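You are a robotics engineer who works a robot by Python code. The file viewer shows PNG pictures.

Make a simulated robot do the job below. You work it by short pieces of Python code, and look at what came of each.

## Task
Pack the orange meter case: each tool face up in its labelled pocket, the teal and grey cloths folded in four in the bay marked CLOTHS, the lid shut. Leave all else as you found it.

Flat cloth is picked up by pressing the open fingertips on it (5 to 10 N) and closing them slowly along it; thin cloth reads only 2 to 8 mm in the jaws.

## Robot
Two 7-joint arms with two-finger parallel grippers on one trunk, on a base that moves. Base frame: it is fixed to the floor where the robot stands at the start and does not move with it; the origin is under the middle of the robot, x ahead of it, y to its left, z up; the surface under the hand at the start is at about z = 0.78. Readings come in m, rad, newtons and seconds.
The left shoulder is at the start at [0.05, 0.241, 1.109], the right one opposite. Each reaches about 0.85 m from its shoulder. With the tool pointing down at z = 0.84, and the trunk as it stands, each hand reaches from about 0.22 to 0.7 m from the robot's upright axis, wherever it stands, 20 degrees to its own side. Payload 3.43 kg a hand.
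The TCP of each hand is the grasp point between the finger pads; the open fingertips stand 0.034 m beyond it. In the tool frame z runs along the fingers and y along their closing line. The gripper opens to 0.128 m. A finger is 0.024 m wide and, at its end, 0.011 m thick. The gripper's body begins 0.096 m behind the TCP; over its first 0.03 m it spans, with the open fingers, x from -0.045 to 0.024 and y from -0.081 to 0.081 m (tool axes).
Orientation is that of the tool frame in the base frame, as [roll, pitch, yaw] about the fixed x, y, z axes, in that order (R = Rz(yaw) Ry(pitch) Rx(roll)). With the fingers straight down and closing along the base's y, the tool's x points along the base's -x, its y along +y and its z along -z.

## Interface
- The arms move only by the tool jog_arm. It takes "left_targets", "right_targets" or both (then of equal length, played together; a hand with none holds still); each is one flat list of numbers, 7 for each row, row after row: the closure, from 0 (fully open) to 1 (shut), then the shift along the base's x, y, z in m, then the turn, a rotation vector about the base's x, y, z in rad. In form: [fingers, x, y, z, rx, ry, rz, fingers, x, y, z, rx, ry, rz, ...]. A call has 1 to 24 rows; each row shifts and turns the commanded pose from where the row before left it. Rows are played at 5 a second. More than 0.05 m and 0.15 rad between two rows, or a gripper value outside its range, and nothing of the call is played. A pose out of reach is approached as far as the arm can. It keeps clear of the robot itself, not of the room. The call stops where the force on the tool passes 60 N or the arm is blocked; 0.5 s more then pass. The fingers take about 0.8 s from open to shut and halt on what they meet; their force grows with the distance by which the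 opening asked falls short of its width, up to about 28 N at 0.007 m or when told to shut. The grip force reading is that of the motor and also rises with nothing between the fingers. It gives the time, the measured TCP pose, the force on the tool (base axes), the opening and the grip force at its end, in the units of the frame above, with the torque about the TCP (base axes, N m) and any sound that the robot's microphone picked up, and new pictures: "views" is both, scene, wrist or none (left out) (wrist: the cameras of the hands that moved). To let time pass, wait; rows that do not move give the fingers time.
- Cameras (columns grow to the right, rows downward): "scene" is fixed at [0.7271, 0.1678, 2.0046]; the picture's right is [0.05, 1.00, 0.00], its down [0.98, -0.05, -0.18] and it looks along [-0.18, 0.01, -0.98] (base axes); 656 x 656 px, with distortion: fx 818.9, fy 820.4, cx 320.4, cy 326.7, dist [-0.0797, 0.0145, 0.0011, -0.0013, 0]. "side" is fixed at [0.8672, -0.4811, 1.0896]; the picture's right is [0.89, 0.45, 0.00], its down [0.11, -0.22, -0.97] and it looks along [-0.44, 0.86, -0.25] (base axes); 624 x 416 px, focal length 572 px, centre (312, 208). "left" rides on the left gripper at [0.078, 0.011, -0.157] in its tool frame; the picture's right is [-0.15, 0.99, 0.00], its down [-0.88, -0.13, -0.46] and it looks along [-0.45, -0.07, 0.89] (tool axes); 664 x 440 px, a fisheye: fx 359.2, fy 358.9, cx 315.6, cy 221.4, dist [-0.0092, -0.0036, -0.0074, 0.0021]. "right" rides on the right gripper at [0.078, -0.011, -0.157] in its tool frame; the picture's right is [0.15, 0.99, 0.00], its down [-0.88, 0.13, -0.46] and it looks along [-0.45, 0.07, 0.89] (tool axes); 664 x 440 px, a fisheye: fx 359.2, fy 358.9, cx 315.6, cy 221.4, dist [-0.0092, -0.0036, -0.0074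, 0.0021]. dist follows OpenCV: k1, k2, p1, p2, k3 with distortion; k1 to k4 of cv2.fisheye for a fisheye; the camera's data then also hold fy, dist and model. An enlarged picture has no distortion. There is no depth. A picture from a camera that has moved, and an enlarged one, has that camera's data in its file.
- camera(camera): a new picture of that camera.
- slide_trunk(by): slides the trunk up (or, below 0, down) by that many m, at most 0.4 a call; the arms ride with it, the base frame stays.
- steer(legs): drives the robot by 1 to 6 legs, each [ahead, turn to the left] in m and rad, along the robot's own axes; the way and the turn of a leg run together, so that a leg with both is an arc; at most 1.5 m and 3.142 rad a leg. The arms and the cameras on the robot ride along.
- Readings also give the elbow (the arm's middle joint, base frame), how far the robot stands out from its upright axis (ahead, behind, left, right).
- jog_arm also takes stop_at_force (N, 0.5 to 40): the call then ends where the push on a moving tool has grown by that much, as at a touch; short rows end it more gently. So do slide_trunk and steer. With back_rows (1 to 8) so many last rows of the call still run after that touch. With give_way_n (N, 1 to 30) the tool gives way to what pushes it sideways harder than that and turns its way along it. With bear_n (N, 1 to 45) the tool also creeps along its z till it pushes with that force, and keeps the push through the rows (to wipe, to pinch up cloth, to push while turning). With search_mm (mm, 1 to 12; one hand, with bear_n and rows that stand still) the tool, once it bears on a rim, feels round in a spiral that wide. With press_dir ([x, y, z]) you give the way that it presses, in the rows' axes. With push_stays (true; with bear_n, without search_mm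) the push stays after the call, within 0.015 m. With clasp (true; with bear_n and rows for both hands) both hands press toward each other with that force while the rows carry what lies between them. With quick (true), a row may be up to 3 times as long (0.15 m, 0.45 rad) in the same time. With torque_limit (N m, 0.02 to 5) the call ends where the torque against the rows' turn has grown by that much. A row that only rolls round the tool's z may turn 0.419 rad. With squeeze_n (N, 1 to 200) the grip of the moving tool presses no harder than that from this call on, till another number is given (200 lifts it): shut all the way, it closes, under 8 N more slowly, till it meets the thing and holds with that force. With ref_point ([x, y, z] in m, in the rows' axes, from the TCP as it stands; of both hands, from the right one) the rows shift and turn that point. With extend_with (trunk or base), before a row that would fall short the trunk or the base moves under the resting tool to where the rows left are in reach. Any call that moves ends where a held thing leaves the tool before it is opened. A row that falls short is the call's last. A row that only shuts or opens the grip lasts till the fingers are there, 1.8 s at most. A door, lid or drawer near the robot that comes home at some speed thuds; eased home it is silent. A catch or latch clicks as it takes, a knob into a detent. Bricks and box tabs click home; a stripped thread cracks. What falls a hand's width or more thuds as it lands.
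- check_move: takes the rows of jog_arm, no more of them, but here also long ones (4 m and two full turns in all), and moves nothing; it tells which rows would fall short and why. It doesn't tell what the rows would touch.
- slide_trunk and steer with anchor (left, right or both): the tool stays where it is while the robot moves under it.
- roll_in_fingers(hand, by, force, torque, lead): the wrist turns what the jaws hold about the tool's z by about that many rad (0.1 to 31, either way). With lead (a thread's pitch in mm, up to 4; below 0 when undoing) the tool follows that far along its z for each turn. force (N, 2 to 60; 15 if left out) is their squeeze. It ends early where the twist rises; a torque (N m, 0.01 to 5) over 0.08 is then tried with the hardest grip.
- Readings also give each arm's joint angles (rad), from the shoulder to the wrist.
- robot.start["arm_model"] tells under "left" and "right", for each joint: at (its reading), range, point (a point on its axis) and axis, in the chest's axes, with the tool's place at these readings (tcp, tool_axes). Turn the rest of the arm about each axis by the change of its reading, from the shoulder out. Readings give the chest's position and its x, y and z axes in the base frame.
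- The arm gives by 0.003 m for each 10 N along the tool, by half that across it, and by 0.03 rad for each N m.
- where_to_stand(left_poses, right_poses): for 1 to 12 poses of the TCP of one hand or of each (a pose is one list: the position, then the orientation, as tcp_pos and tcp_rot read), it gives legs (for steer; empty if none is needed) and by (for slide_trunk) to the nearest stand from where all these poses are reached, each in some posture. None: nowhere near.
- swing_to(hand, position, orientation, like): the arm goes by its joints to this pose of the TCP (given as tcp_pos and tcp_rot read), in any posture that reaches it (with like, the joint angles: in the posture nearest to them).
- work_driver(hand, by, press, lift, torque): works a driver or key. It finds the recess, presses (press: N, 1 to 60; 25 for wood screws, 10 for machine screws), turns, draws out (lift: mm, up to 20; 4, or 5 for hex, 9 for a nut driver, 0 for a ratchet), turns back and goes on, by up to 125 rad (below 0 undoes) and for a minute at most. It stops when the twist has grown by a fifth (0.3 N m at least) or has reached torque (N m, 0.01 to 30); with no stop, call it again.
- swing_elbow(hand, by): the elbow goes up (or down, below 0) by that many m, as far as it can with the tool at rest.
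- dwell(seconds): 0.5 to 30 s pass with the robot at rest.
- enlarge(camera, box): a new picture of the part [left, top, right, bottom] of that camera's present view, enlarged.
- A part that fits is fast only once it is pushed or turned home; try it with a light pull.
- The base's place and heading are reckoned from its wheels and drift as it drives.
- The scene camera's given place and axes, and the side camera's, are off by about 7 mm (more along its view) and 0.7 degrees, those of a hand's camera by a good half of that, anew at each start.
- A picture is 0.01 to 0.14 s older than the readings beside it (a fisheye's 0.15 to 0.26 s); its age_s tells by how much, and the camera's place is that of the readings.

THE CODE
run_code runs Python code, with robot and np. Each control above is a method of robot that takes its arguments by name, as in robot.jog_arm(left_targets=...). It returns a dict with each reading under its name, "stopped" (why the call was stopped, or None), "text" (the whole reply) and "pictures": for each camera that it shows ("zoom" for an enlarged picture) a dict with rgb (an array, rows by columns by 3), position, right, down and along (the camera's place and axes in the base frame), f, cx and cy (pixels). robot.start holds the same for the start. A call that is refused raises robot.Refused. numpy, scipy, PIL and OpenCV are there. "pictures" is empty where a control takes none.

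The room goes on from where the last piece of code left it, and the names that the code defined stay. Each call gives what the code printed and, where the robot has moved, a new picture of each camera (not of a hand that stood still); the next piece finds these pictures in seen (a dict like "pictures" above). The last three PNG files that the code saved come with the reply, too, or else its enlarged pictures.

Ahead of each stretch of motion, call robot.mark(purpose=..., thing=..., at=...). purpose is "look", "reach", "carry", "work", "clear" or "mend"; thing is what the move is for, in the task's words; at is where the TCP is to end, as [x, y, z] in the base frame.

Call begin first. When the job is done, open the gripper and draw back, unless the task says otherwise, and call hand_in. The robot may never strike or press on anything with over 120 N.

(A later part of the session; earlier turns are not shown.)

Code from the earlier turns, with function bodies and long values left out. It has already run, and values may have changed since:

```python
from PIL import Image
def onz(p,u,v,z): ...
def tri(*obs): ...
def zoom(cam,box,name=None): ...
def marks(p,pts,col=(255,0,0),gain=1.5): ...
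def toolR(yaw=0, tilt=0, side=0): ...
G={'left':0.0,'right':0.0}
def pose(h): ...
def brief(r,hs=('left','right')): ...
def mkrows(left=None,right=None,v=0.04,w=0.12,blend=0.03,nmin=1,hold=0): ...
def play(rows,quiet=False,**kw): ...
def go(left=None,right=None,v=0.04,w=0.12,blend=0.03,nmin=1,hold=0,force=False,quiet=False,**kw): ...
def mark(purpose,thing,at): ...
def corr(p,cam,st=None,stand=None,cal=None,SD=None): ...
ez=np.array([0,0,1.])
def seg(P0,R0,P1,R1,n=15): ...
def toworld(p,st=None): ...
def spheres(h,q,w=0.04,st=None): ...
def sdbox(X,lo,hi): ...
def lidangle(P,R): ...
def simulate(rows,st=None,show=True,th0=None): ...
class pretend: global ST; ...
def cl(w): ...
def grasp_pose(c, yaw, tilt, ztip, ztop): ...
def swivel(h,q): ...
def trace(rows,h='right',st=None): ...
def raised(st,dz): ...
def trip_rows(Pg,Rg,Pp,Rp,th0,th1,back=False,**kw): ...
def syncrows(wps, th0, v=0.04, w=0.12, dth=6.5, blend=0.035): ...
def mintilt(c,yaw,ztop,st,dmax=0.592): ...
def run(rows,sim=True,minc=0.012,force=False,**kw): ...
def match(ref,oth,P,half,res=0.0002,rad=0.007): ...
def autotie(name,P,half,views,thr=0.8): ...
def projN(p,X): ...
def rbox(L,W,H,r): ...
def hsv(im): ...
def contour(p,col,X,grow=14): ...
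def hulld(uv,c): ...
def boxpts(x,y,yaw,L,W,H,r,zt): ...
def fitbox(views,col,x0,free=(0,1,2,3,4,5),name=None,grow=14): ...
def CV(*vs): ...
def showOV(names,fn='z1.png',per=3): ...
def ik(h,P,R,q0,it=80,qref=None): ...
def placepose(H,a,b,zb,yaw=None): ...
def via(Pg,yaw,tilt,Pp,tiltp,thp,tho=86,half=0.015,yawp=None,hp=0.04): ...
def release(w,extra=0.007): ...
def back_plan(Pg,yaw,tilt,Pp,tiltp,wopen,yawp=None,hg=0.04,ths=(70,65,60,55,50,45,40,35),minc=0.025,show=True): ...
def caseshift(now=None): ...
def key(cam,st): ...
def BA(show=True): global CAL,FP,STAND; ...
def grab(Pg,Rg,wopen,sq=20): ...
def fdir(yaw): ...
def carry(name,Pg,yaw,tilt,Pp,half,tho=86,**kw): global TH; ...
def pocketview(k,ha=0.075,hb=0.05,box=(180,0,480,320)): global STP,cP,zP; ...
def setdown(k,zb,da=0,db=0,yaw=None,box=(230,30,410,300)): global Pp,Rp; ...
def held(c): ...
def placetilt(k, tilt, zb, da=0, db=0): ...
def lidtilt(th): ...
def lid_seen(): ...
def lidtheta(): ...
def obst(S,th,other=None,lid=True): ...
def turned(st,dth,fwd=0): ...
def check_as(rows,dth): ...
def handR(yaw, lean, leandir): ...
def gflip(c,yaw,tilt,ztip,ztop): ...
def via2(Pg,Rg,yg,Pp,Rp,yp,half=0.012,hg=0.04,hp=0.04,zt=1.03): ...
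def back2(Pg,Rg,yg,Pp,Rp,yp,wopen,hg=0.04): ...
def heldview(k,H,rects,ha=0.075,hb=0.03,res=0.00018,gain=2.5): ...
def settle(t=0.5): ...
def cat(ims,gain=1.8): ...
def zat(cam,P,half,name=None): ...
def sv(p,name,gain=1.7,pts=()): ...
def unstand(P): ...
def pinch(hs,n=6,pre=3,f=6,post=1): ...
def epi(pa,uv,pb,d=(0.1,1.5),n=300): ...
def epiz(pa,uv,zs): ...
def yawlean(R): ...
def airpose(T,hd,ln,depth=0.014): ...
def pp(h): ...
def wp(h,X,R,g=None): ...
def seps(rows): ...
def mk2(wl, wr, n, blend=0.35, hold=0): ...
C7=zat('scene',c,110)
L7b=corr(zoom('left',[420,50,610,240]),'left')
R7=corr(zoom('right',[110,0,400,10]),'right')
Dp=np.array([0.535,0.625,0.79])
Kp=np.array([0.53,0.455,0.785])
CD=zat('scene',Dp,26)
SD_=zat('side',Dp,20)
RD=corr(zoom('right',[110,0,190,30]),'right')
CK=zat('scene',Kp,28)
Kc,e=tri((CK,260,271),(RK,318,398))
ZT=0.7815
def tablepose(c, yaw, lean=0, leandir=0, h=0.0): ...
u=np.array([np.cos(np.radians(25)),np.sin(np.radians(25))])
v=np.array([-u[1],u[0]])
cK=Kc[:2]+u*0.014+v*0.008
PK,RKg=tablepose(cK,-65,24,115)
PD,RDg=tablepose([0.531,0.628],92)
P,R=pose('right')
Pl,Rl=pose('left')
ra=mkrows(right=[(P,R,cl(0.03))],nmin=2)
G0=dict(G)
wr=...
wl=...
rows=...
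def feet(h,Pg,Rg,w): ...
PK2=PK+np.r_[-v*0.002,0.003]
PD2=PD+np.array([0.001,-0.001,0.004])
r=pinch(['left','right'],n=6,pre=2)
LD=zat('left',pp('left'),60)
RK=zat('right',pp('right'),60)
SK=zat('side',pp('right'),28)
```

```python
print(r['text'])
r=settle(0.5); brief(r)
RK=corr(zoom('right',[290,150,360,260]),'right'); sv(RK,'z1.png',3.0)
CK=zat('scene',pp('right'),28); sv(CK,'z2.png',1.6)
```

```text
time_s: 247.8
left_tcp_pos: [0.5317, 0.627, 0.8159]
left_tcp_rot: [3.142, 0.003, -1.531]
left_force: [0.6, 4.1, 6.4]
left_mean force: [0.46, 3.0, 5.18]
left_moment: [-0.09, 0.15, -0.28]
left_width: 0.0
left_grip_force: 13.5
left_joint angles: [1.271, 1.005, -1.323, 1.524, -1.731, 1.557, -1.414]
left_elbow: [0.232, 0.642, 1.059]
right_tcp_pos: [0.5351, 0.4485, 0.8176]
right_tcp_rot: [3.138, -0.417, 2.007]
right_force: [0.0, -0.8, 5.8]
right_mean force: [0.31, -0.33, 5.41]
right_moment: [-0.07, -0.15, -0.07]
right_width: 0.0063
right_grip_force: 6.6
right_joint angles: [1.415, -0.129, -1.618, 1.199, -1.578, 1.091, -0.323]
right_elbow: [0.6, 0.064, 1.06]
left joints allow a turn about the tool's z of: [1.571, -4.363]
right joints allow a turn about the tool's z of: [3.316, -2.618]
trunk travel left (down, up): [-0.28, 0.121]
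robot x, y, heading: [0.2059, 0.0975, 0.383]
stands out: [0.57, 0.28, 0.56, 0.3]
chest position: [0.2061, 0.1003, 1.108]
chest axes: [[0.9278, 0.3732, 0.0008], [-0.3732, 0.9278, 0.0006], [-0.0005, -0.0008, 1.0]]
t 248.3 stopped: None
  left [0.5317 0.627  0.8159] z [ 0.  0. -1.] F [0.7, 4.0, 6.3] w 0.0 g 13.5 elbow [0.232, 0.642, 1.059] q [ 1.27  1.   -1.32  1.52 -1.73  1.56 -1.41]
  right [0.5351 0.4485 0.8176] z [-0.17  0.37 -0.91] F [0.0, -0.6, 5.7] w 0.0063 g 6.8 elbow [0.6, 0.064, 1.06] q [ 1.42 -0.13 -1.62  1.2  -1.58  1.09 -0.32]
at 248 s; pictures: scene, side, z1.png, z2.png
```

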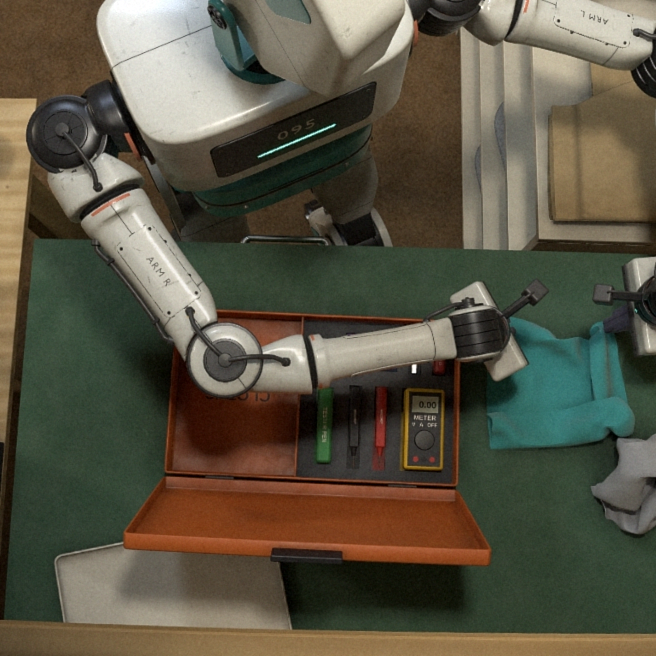

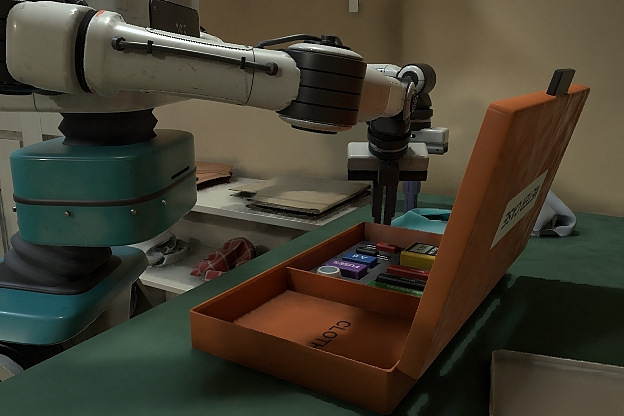

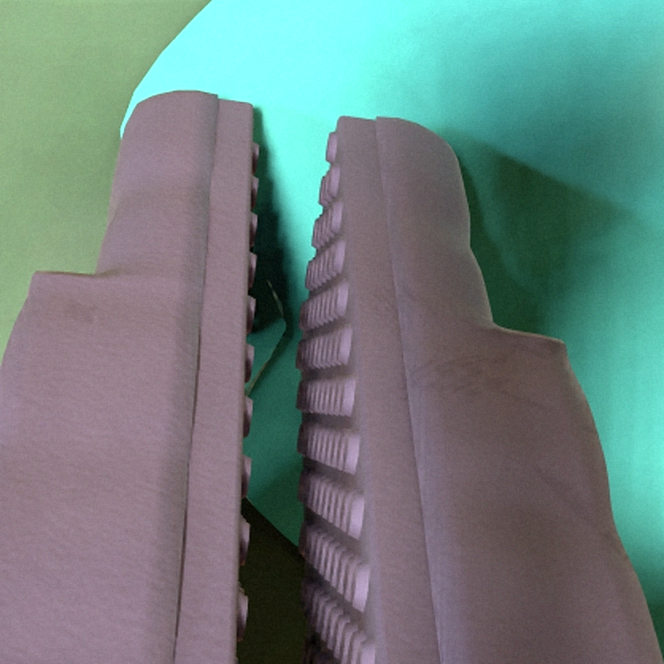

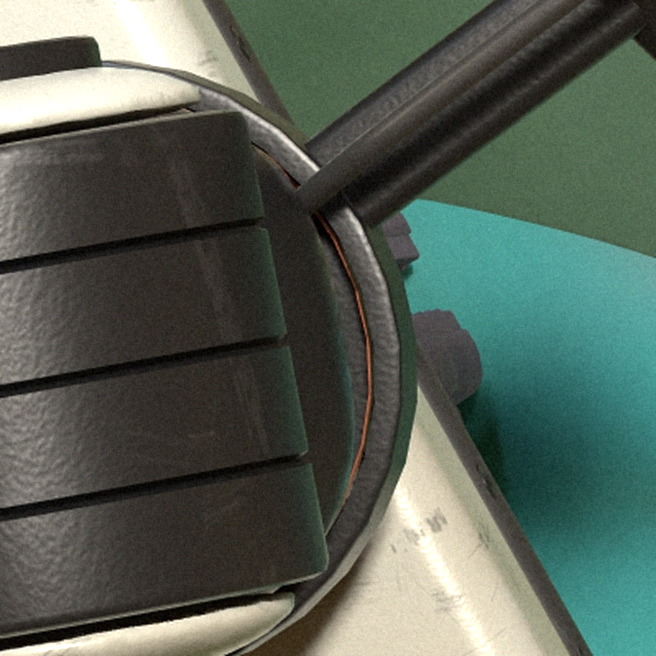

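```python
Pl,Rl=pose('left'); Pr,Rr=pose('right')
mark('mend','teal cloth',Pl+ez*0.02)
rows={'left':np.array([[1,0,0,0.006,0,0,0],[cl(0.02),0,0,0.008,0,0,0],[cl(0.04),0,0,0.008,0,0,0]]),
      'right':np.array([[1,0,0,0.006,0,0,0],[1,0,0,0.008,0,0,0],[1,0,0,0.008,0,0,0]])}
r=play(rows,squeeze_n=200); settle(0.5); brief({})
LD=zat('left',np.array([0.54,0.627,0.785]),70); RK=zat('right',np.array([0.53,0.455,0.785]),70); SK=zat('side',pp('right'),28)
sv(LD,'z1.png',2.0); sv(RK,'z2.png',1.8); sv(SK,'z3.png',2.0)
```

```text
t 249.5 stopped: None
  left [0.5321 0.6267 0.8352] z [-0.  0. -1.] F [0.3, 1.6, -1.5] w 0.04 g 0.0 elbow [0.232, 0.643, 1.065] q [ 1.3   1.01 -1.31  1.54 -1.72  1.6  -1.41]
  right [0.5342 0.4487 0.8362] z [-0.17  0.37 -0.92] F [-1.0, 0.9, -1.8] w 0.002 g 28.1 elbow [0.602, 0.064, 1.07] q [ 1.45 -0.13 -1.6   1.21 -1.56  1.12 -0.31]
   ["left joints allow a turn about the tool's z of: [1.571, -4.363]", "right joints allow a turn about the tool's z of: [3.316, -2.618]"]
t None stopped: None
  left [0.5321 0.6267 0.835 ] z [-0.  0. -1.] F [0.2, 2.0, -1.6] w 0.04 g 0.0 elbow [0.232, 0.643, 1.065] q [ 1.3   1.01 -1.31  1.53 -1.72  1.6  -1.41]
  right [0.5343 0.4488 0.8361] z [-0.17  0.37 -0.92] F [-1.1, 0.9, -1.9] w 0.002 g 27.9 elbow [0.602, 0.064, 1.07] q [ 1.45 -0.13 -1.6   1.21 -1.56  1.12 -0.31]
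   ['']
at 250 s; pictures: scene, right, left, side, z1.png, z2.png, z3.png
```

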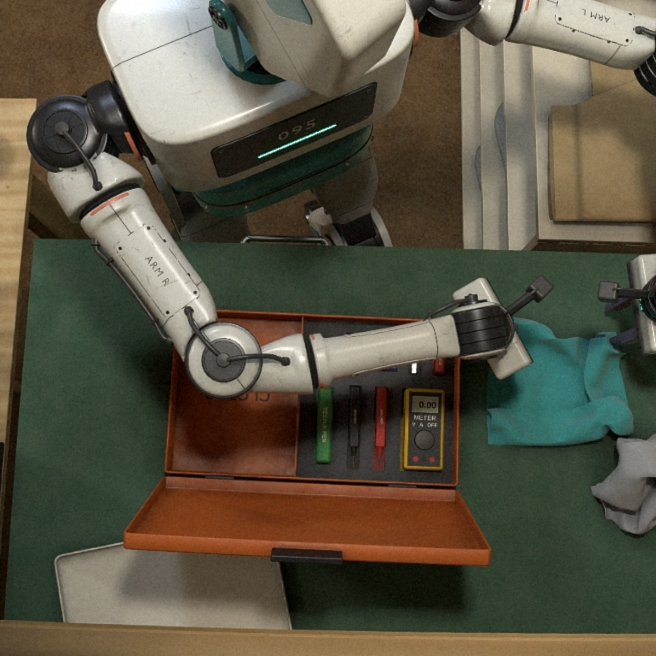

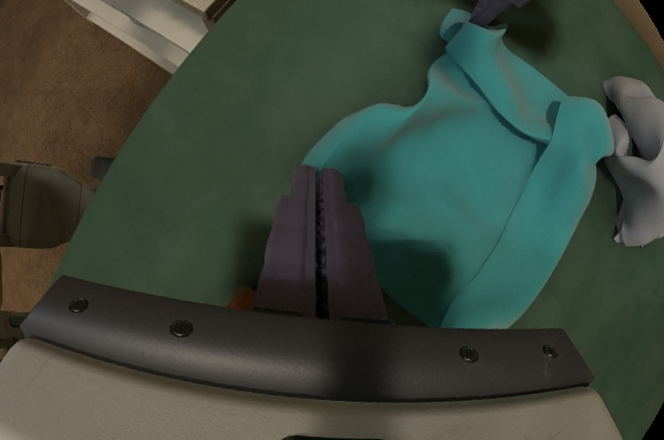

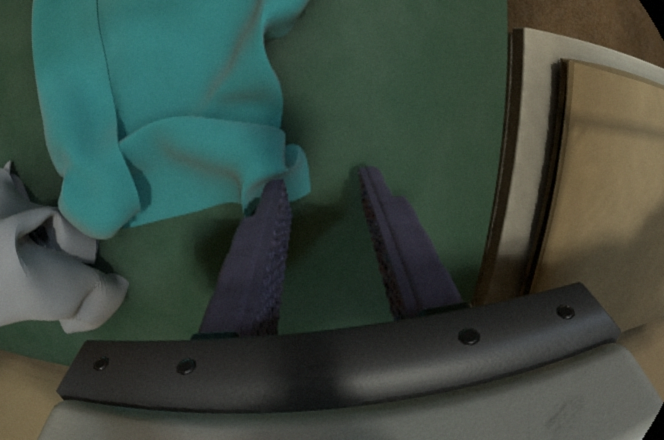

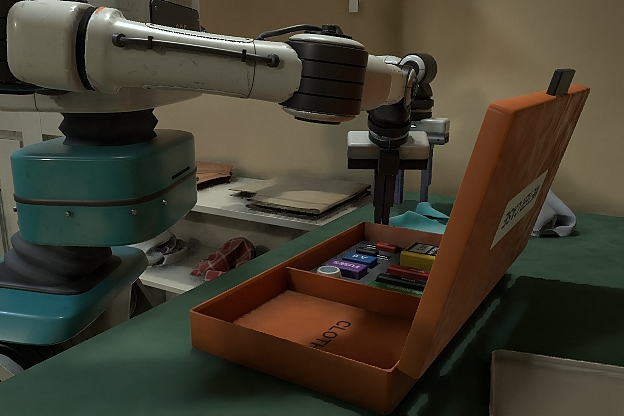

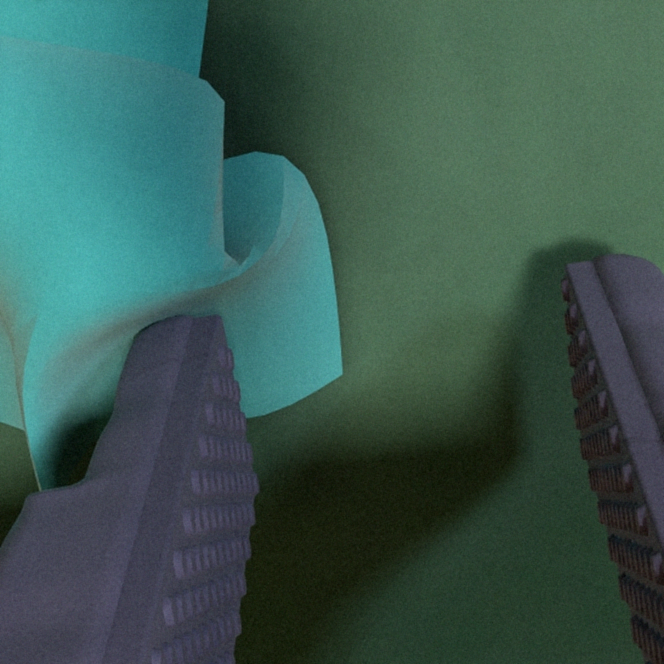

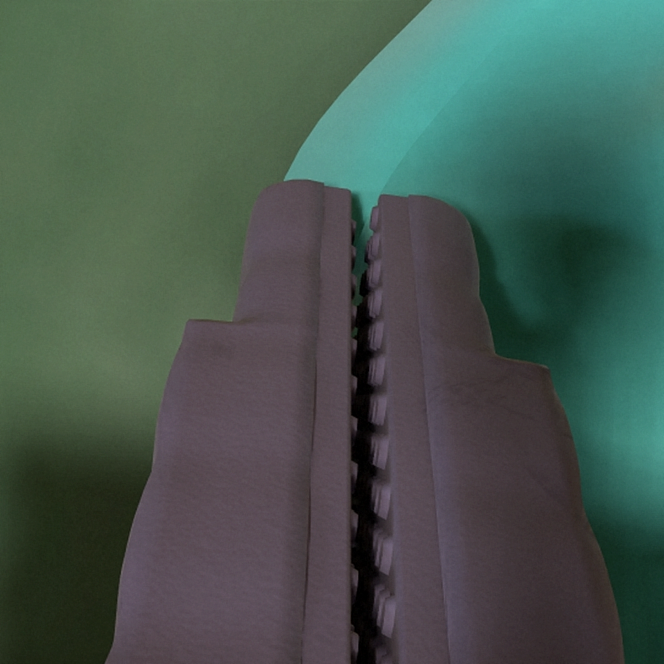

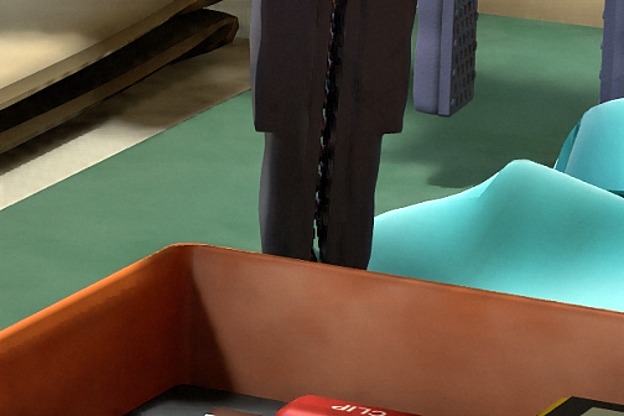

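```python
Dp=np.array([0.55,0.625,0.79])
RD=zat('right',Dp,45); CD=zat('scene',Dp,26); LK=corr(zoom('left',[240,0,400,10]),'left')
Image.fromarray(cat([marks(RD,[],gain=1.8),marks(CD,[],gain=1.6)])).save('z1.png'); sv(LK,'z2.png',2.0)
print(onz(LD,342,374,0.785),onz(LD,255,417,0.785),onz(LD,325,220,0.785),onz(LD,255,153,0.785))
```

```text
[0.5395 0.6314 0.785 ] [0.5521 0.6363 0.785 ] [0.5392 0.6099 0.785 ] [0.5469 0.6003 0.785 ]
at 250 s; pictures: z1.png, z2.png
```

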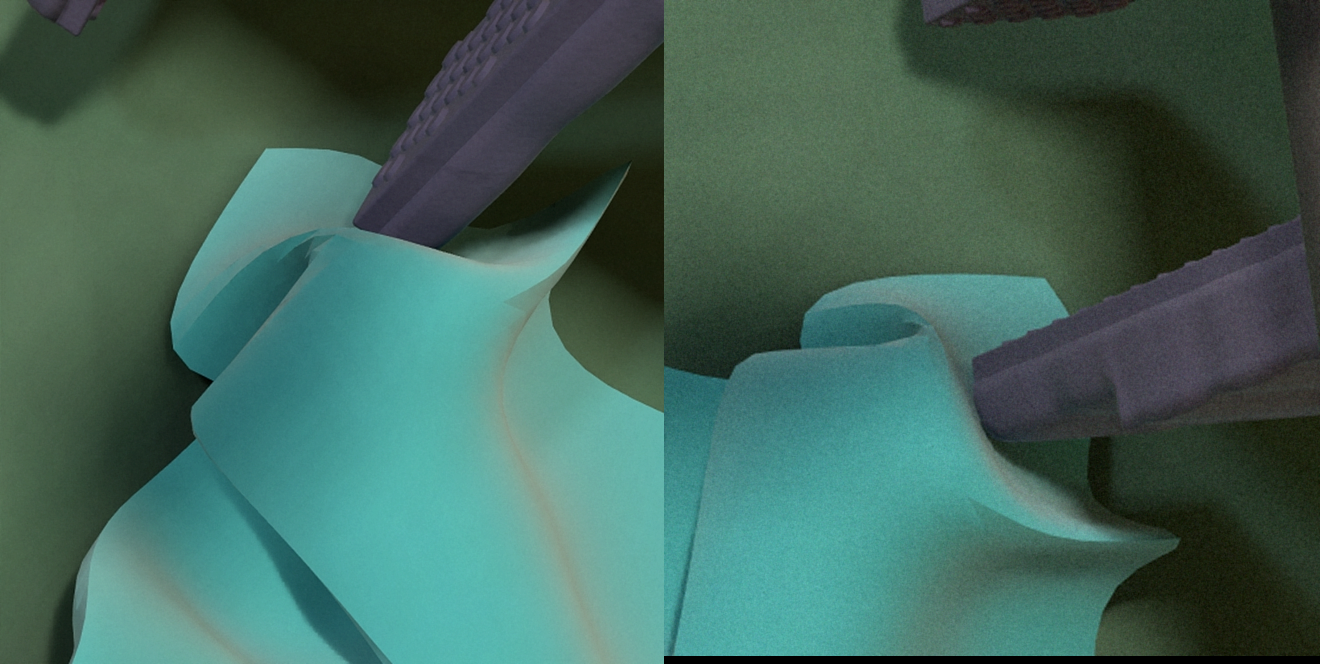

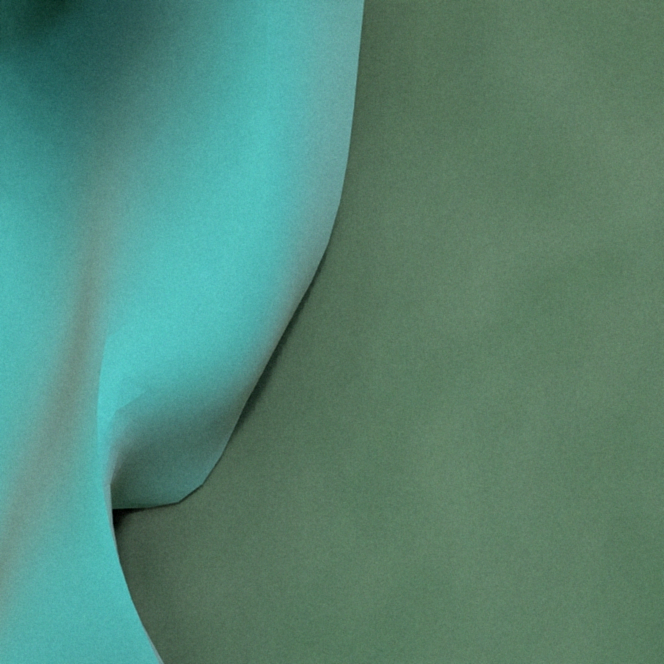

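```python
print('tip',tri((RD,266,149),(CD,382,279),(LD,342,374)))
print('arch top',tri((RD,630,163),(CD,514,541)))
print('arch root',tri((RD,505,303),(CD,305,501)))
print('apex',tri((RD,325,235),(CD,262,325),(LD,238,264)))
print('far foot',tri((RD,565,350),(CD,437,610)))
print('edge far',onz(CD,430,650,0.784),'near foot',onz(CD,425,480,0.784))
S9=zat('side',np.array([0.57,0.63,0.80]),22); sv(S9,'z1.png',1.8)
L9=corr(zoom('left',[200,110,340,250]),'left'); sv(L9,'z2.png',2.0)
```

```text
tip (array([0.5405, 0.6351, 0.7794]), [0.0004, 0.0011, 0.0015])
arch top (array([0.5779, 0.6387, 0.8062]), [0.0001, 0.0001])
arch root (array([0.5727, 0.6117, 0.8112]), [0.0, 0.0])
apex (array([0.5497, 0.6091, 0.8064]), [0.0005, 0.0014, 0.0017])
far foot (array([0.5867, 0.6316, 0.7908]), [0.0035, 0.0035])
edge far [0.5884 0.6356 0.784 ] near foot [0.5671 0.6372 0.784 ]
at 250 s; pictures: z1.png, z2.png
```

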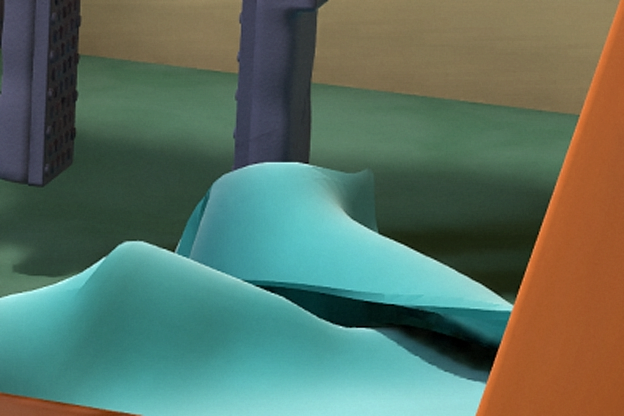

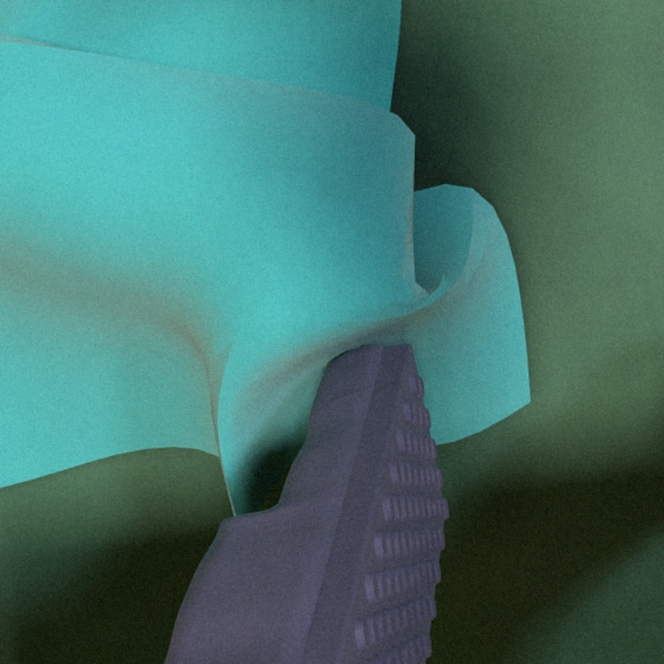

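```python
Pl,Rl=pose('left')
PA=np.array([0.578,0.635,0.8205])
wl=[(np.array([0.533,0.633,0.853]),Rl,cl(0.034)),(np.array([0.576,0.636,0.855]),Rl,cl(0.028)),(PA,toolR(88,0),cl(0.028))]
mark('reach','teal cloth',PA)
go(left=wl,v=0.022,blend=0.008)
g0=G['left']; r=play({'left':np.array([[g0+(1-g0)*(i+1)/3]+[0]*6 for i in range(3)]+[[1]+[0]*6])},squeeze_n=200)
RD=zat('right',Dp,45); LD=zat('left',pp('left'),70)
sv(RD,'z1.png',1.8); sv(LD,'z2.png',2.0)
```

```text
t 251.8 stopped: None
  left [0.5779 0.6359 0.8205] z [-0.   -0.01 -1.  ] F [0.6, -0.2, 0.7] w 0.027 g 0.0 elbow [0.278, 0.627, 1.057] q [ 1.31  0.85 -1.32  1.29 -1.74  1.58 -1.58]
   ["left joints allow a turn about the tool's z of: [1.396, -4.538]"]
t 253.6 stopped: None
  left [0.5779 0.636  0.8206] z [-0.   -0.01 -1.  ] F [0.3, -0.3, 0.3] w 0.0022 g 27.7 elbow [0.278, 0.627, 1.058] q [ 1.31  0.85 -1.32  1.29 -1.74  1.58 -1.58]
   ["left joints allow a turn about the tool's z of: [1.396, -4.538]"]
at 254 s; pictures: scene, left, side, z1.png, z2.png
```

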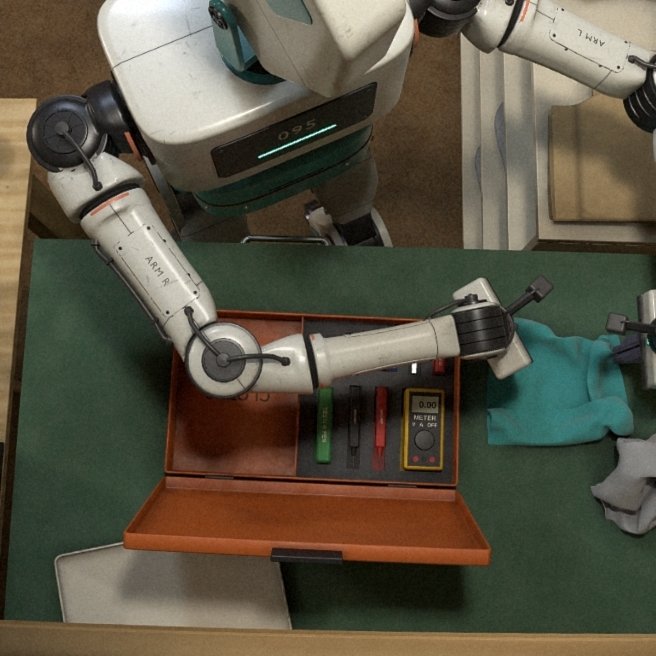

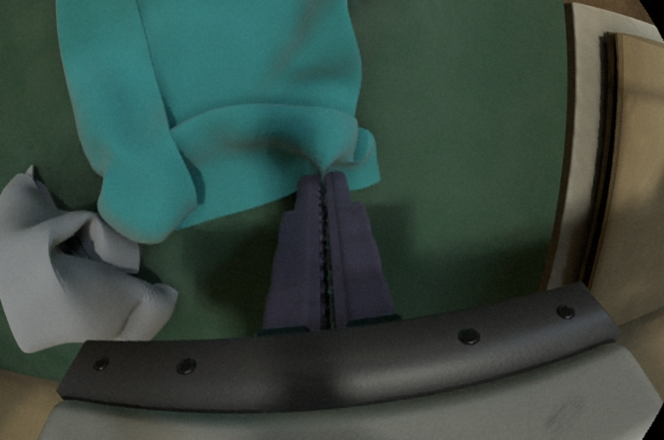

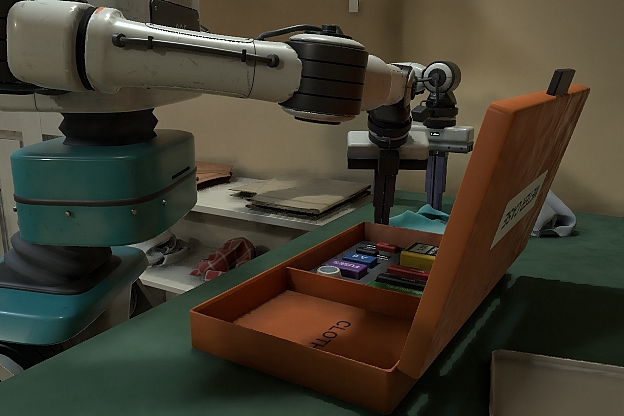

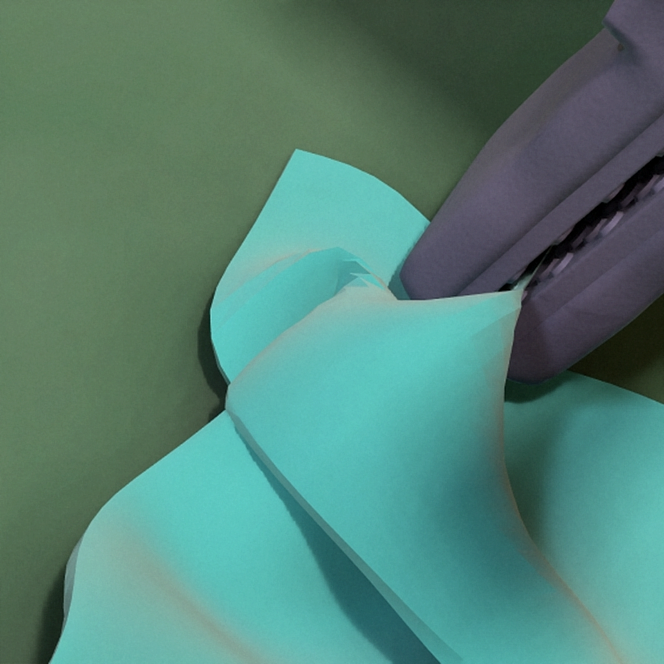

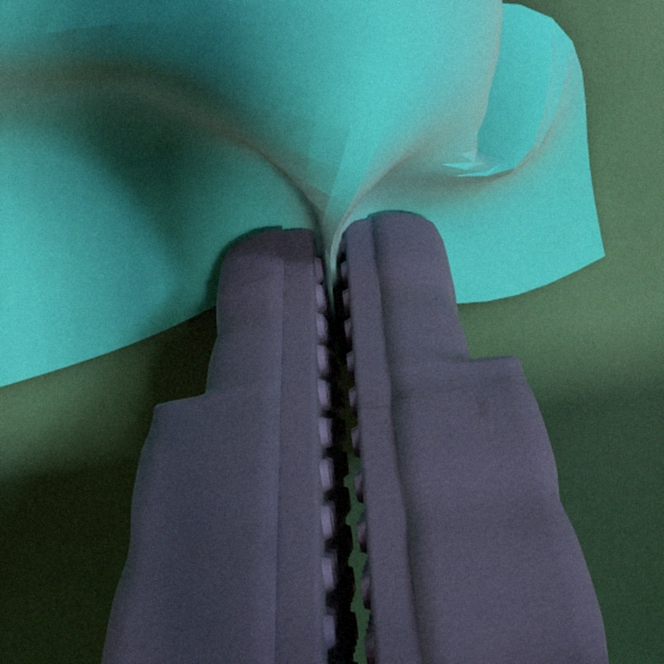

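```python
DL,DR=0.026,0.032
print(pp('left'),pp('right'))
wl=[wp('left',[0.56,0.655,0.86],handR(90,8,15)),wp('left',[0.52,0.675,0.94],handR(94,25,18)),wp('left',[0.475,0.678,1.005],handR(98,38,18))]
wr=[wp('right',[0.525,0.461,0.875],handR(-74,27,105)),wp('right',[0.505,0.462,0.975],handR(-84,31,95)),wp('right',[0.475,0.462,1.052],handR(-90,34,90))]
rows=mk2(wl,wr,13); print(seps(rows))
mark('work','teal cloth',wl[-1][0])
r=run(rows,minc=0.015); settle(0.5)
c=np.array([0.48,0.57,0.92])
S6=zat('side',c,75); L6=corr(zoom('left',[200,0,560,20]),'left'); R6=corr(zoom('right',[200,0,470,20]),'right')
sv(S6,'z1.png',2.4); sv(L6,'z2.png',1.8); sv(R6,'z3.png',1.9)
```

```text
[0.5779 0.6358 0.7946] [0.5288 0.4605 0.8066]
[0.185 0.189 0.193 0.198 0.202 0.206 0.21  0.214 0.217 0.218 0.219 0.22
 0.221]
rows 13 ikerr 0.0 margin {'left': np.float64(0.43), 'right': np.float64(0.27)} {'Llshelf': (0.059, 'wrist', 12, 105)} elbowR [0.595 0.049 1.205] elbowL [0.036 0.627 1.119]
t 256.8 stopped: None
  left [0.4599 0.6725 1.0251] z [ 0.58  0.19 -0.79] F [1.4, -0.6, -0.3] w 0.0022 g 27.9 elbow [0.035, 0.626, 1.12] q [ 1.4   1.67 -1.04  2.09 -1.62  1.25 -1.36]
  right [0.4751 0.4439 1.0785] z [-0.    0.56 -0.83] F [0.5, 0.1, -1.4] w 0.002 g 27.1 elbow [0.597, 0.046, 1.204] q [ 1.87 -0.08 -1.33  1.53 -1.55  1.26  0.5 ]
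   ["left joints allow a turn about the tool's z of: [1.571, -4.363]", "right joints allow a turn about the tool's z of: [2.443, -3.491]"]
at 260 s; pictures: scene, right, left, side, z1.png, z2.png, z3.png
```

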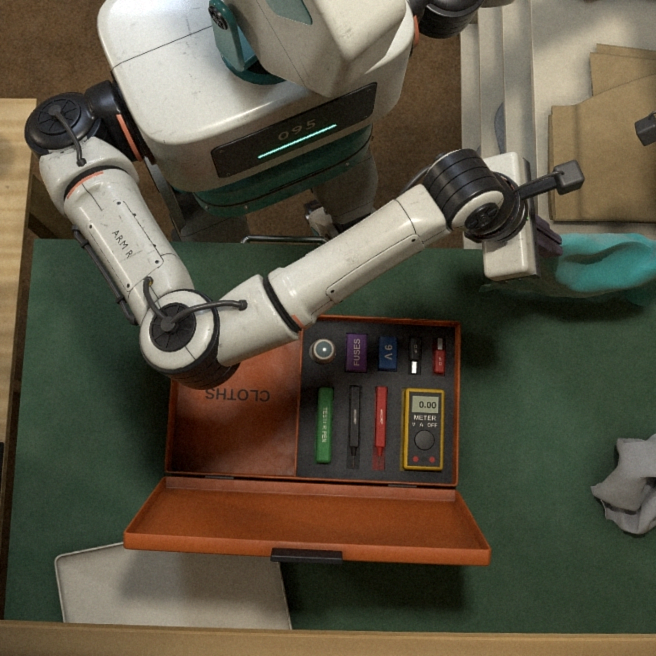

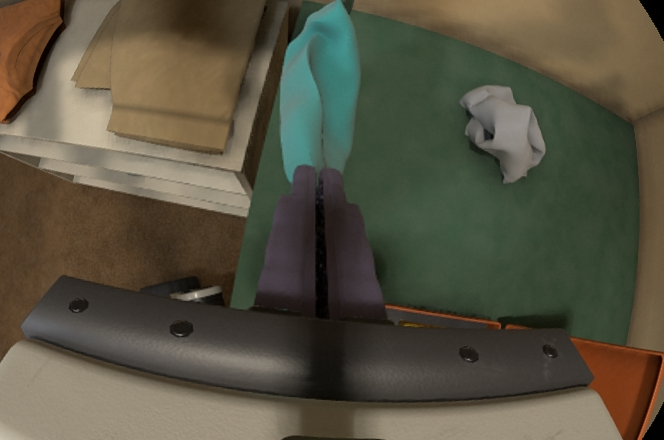

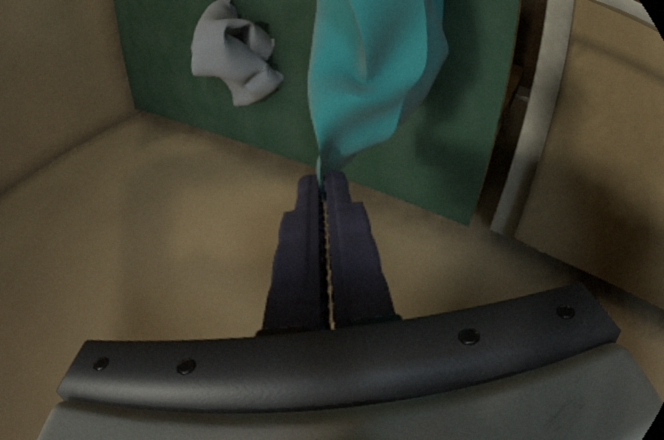

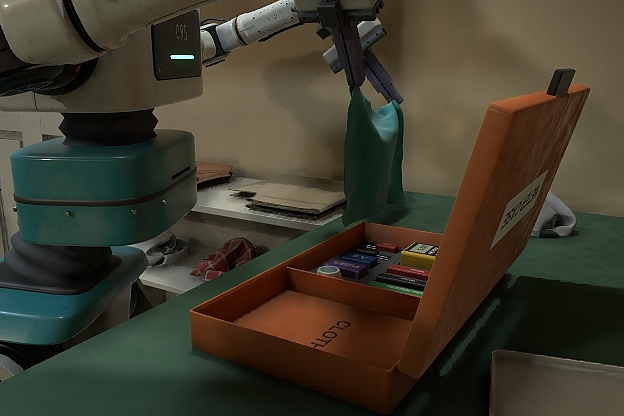

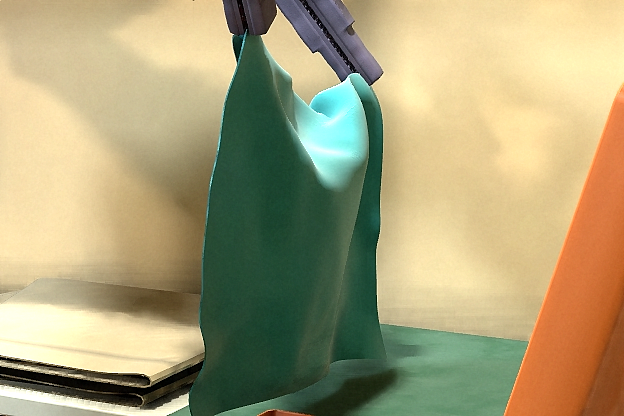

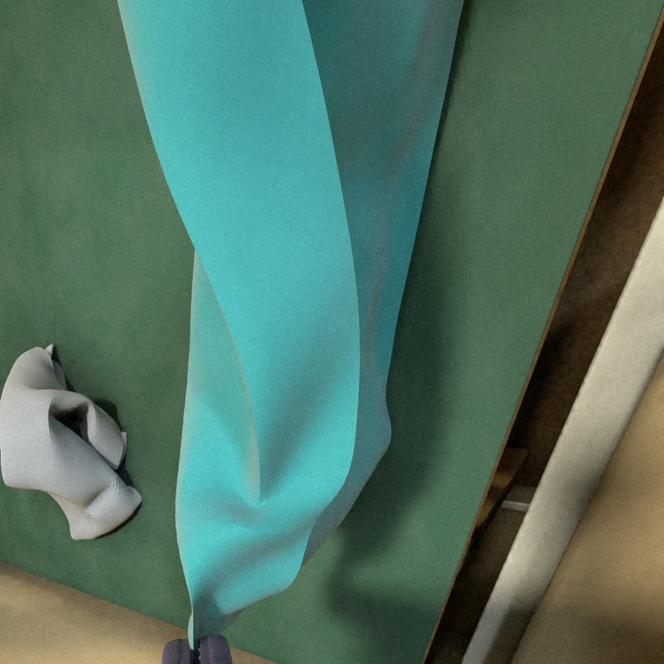

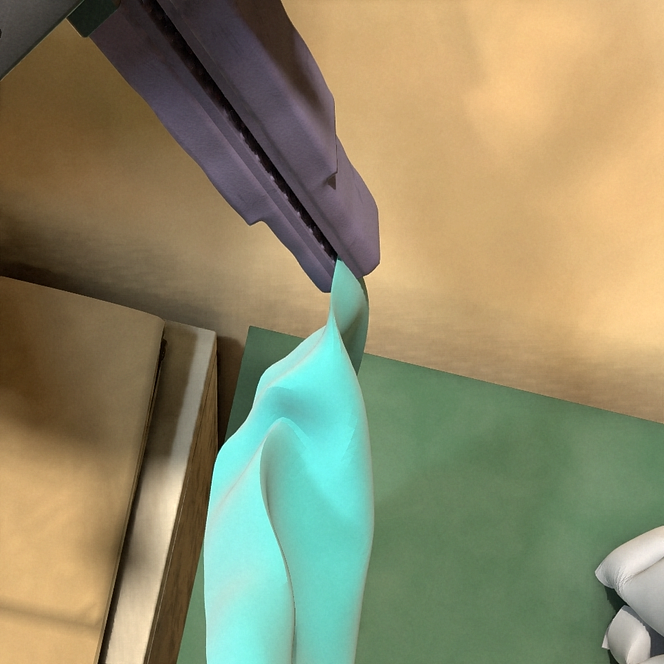

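```python
Sb=corr(zoom('side',[335,165,420,235]),'side'); Cb=corr(zoom('scene',[470,200,656,330]),'scene'); Lb=corr(zoom('left',[330,0,600,4]),'left')
sv(Sb,'z1.png',2.6); sv(Cb,'z2.png',2.0); 
Lt=corr(zoom('left',[0,0,664,4]),'left'); sv(Lt,'z3.png',1.8)
print('B0',onz(S6,385,360,0.783),'Q',onz(S6,190,415,0.783))
```

```text
B0 [0.4964 0.7011 0.783 ] Q [0.4248 0.4857 0.783 ]
at 261 s; pictures: z1.png, z2.png, z3.png
```

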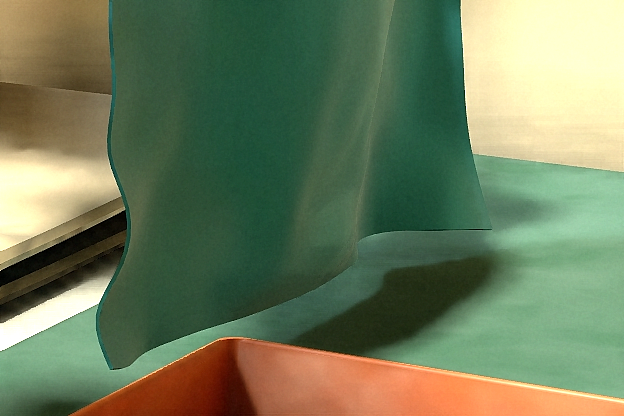

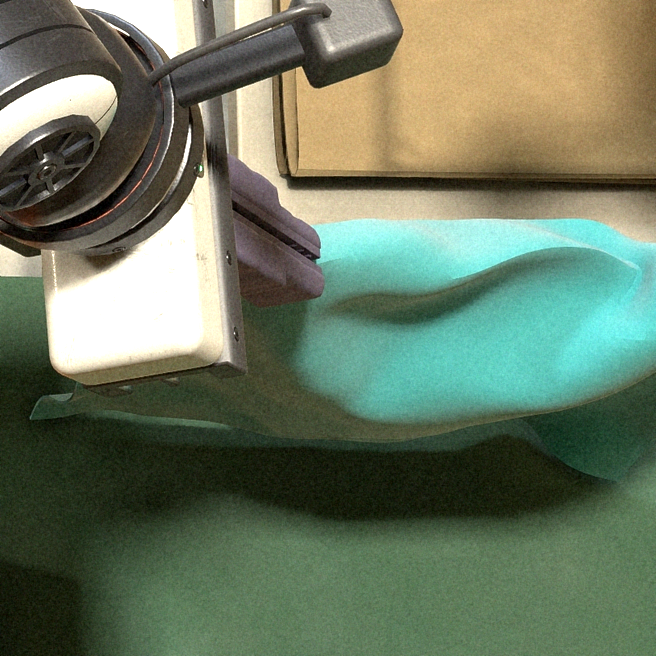

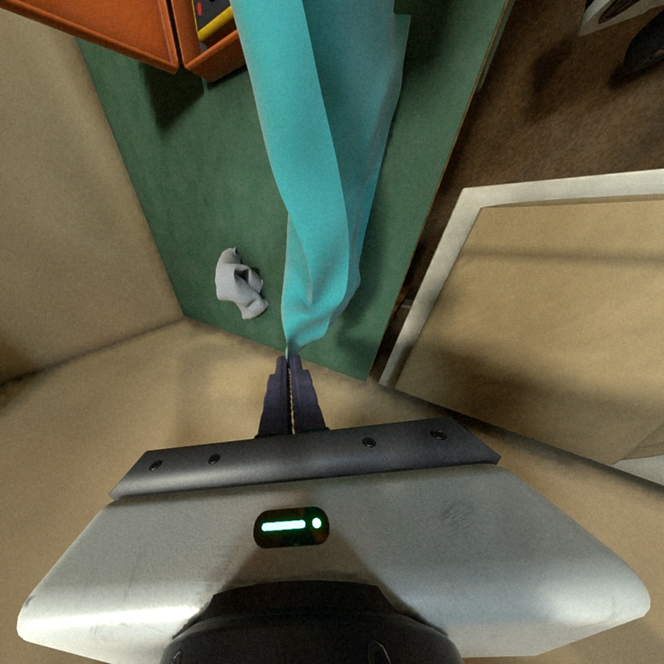

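```python
Q,e=tri((Sb,110,369),(Cb,29,418)); print(Q,e)
B0,e=tri((Sb,492,229),(Cb,615,482)); print(B0,e)
M,e=tri((Sb,357,243),(Cb,520,420)); print(M,e, np.linalg.norm(M-Q)+np.linalg.norm(M-B0), np.linalg.norm(Q-B0))
print('right side',np.linalg.norm(pp('right')-Q),'left side',np.linalg.norm(pp('left')-B0))
print('hem pts',tri((L6,297,583),(R6,262,378)),tri((L6,345,480),(R6,216,455)),tri((L6,260,500),(R6,280,420)))
```

```text
[0.472  0.4228 0.799 ] [0.0002, 0.0002]
[0.5091 0.6838 0.789 ] [0.0004, 0.0004]
[0.4756 0.6435 0.7884] [0.0034, 0.0034] 0.2734426988670335 0.26388968516069383
right side 0.25573907312475974 left side 0.218364398288792
hem pts (array([0.4509, 0.6485, 0.9662]), [0.0011, 0.0011]) (array([0.4364, 0.6092, 0.9673]), [0.0008, 0.0008]) (array([0.46  , 0.6148, 0.9846]), [0.001, 0.001])
at 261 s; pictures: none, as the robot has not moved
```

```python
yR,yL=0.455,0.700
wr=[wp('right',[0.51,0.457,1.025],handR(-90,33,89)),wp('right',[0.57,yR,0.998],handR(-90,30,84)),wp('right',[0.65,yR,0.932],handR(-90,28,74)),wp('right',[0.72,yR,0.868],handR(-90,27,62))]
wl=[wp('left',[0.507,0.698,0.98],handR(96,34,18)),wp('left',[0.558,yL,0.955],handR(94,28,20)),wp('left',[0.627,yL,0.894],handR(92,21,22)),wp('left',[0.686,yL,0.838],handR(90,16,25))]
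rows=mk2(wl,wr,15); print(seps(rows))
mark('work','teal cloth',wl[-1][0])
r=run(rows,minc=0.015); settle(0.5)
c=np.array([0.58,0.57,0.80])
C7=zat('scene',c,110); R7=corr(zoom('right',[30,0,430,300]),'right'); L7=corr(zoom('left',[250,0,664,300]),'left')
sv(C7,'z1.png',1.6); sv(R7,'z2.png',1.8); sv(L7,'z3.png',1.9)
```

```text
[0.227 0.237 0.245 0.247 0.248 0.249 0.249 0.249 0.249 0.249 0.249 0.249
 0.249 0.249 0.249]
rows 15 ikerr 0.0 margin {'left': np.float64(0.48), 'right': np.float64(0.31)} {'Rlid': (0.059, 'body', 14, 105)} elbowR [0.61  0.055 1.114] elbowL [0.329 0.603 1.069]
t 264.8 stopped: None
  left [0.6797 0.6966 0.863 ] z [ 0.25  0.12 -0.96] F [1.4, -0.4, 0.8] w 0.0022 g 28.5 elbow [0.326, 0.605, 1.072] q [ 1.41  0.69 -1.28  0.95 -1.86  1.37 -1.71]
  right [0.7128 0.4424 0.8961] z [ 0.22  0.4  -0.89] F [-2.0, -0.7, 0.6] w 0.002 g 27.6 elbow [0.612, 0.05, 1.113] q [ 1.59 -0.07 -1.61  1.02 -1.73  1.11 -0.05]
   ["left joints allow a turn about the tool's z of: [1.222, -4.887]", "right joints allow a turn about the tool's z of: [3.142, -2.967]"]
at 266 s; pictures: scene, right, left, side, z1.png, z2.png, z3.png
```

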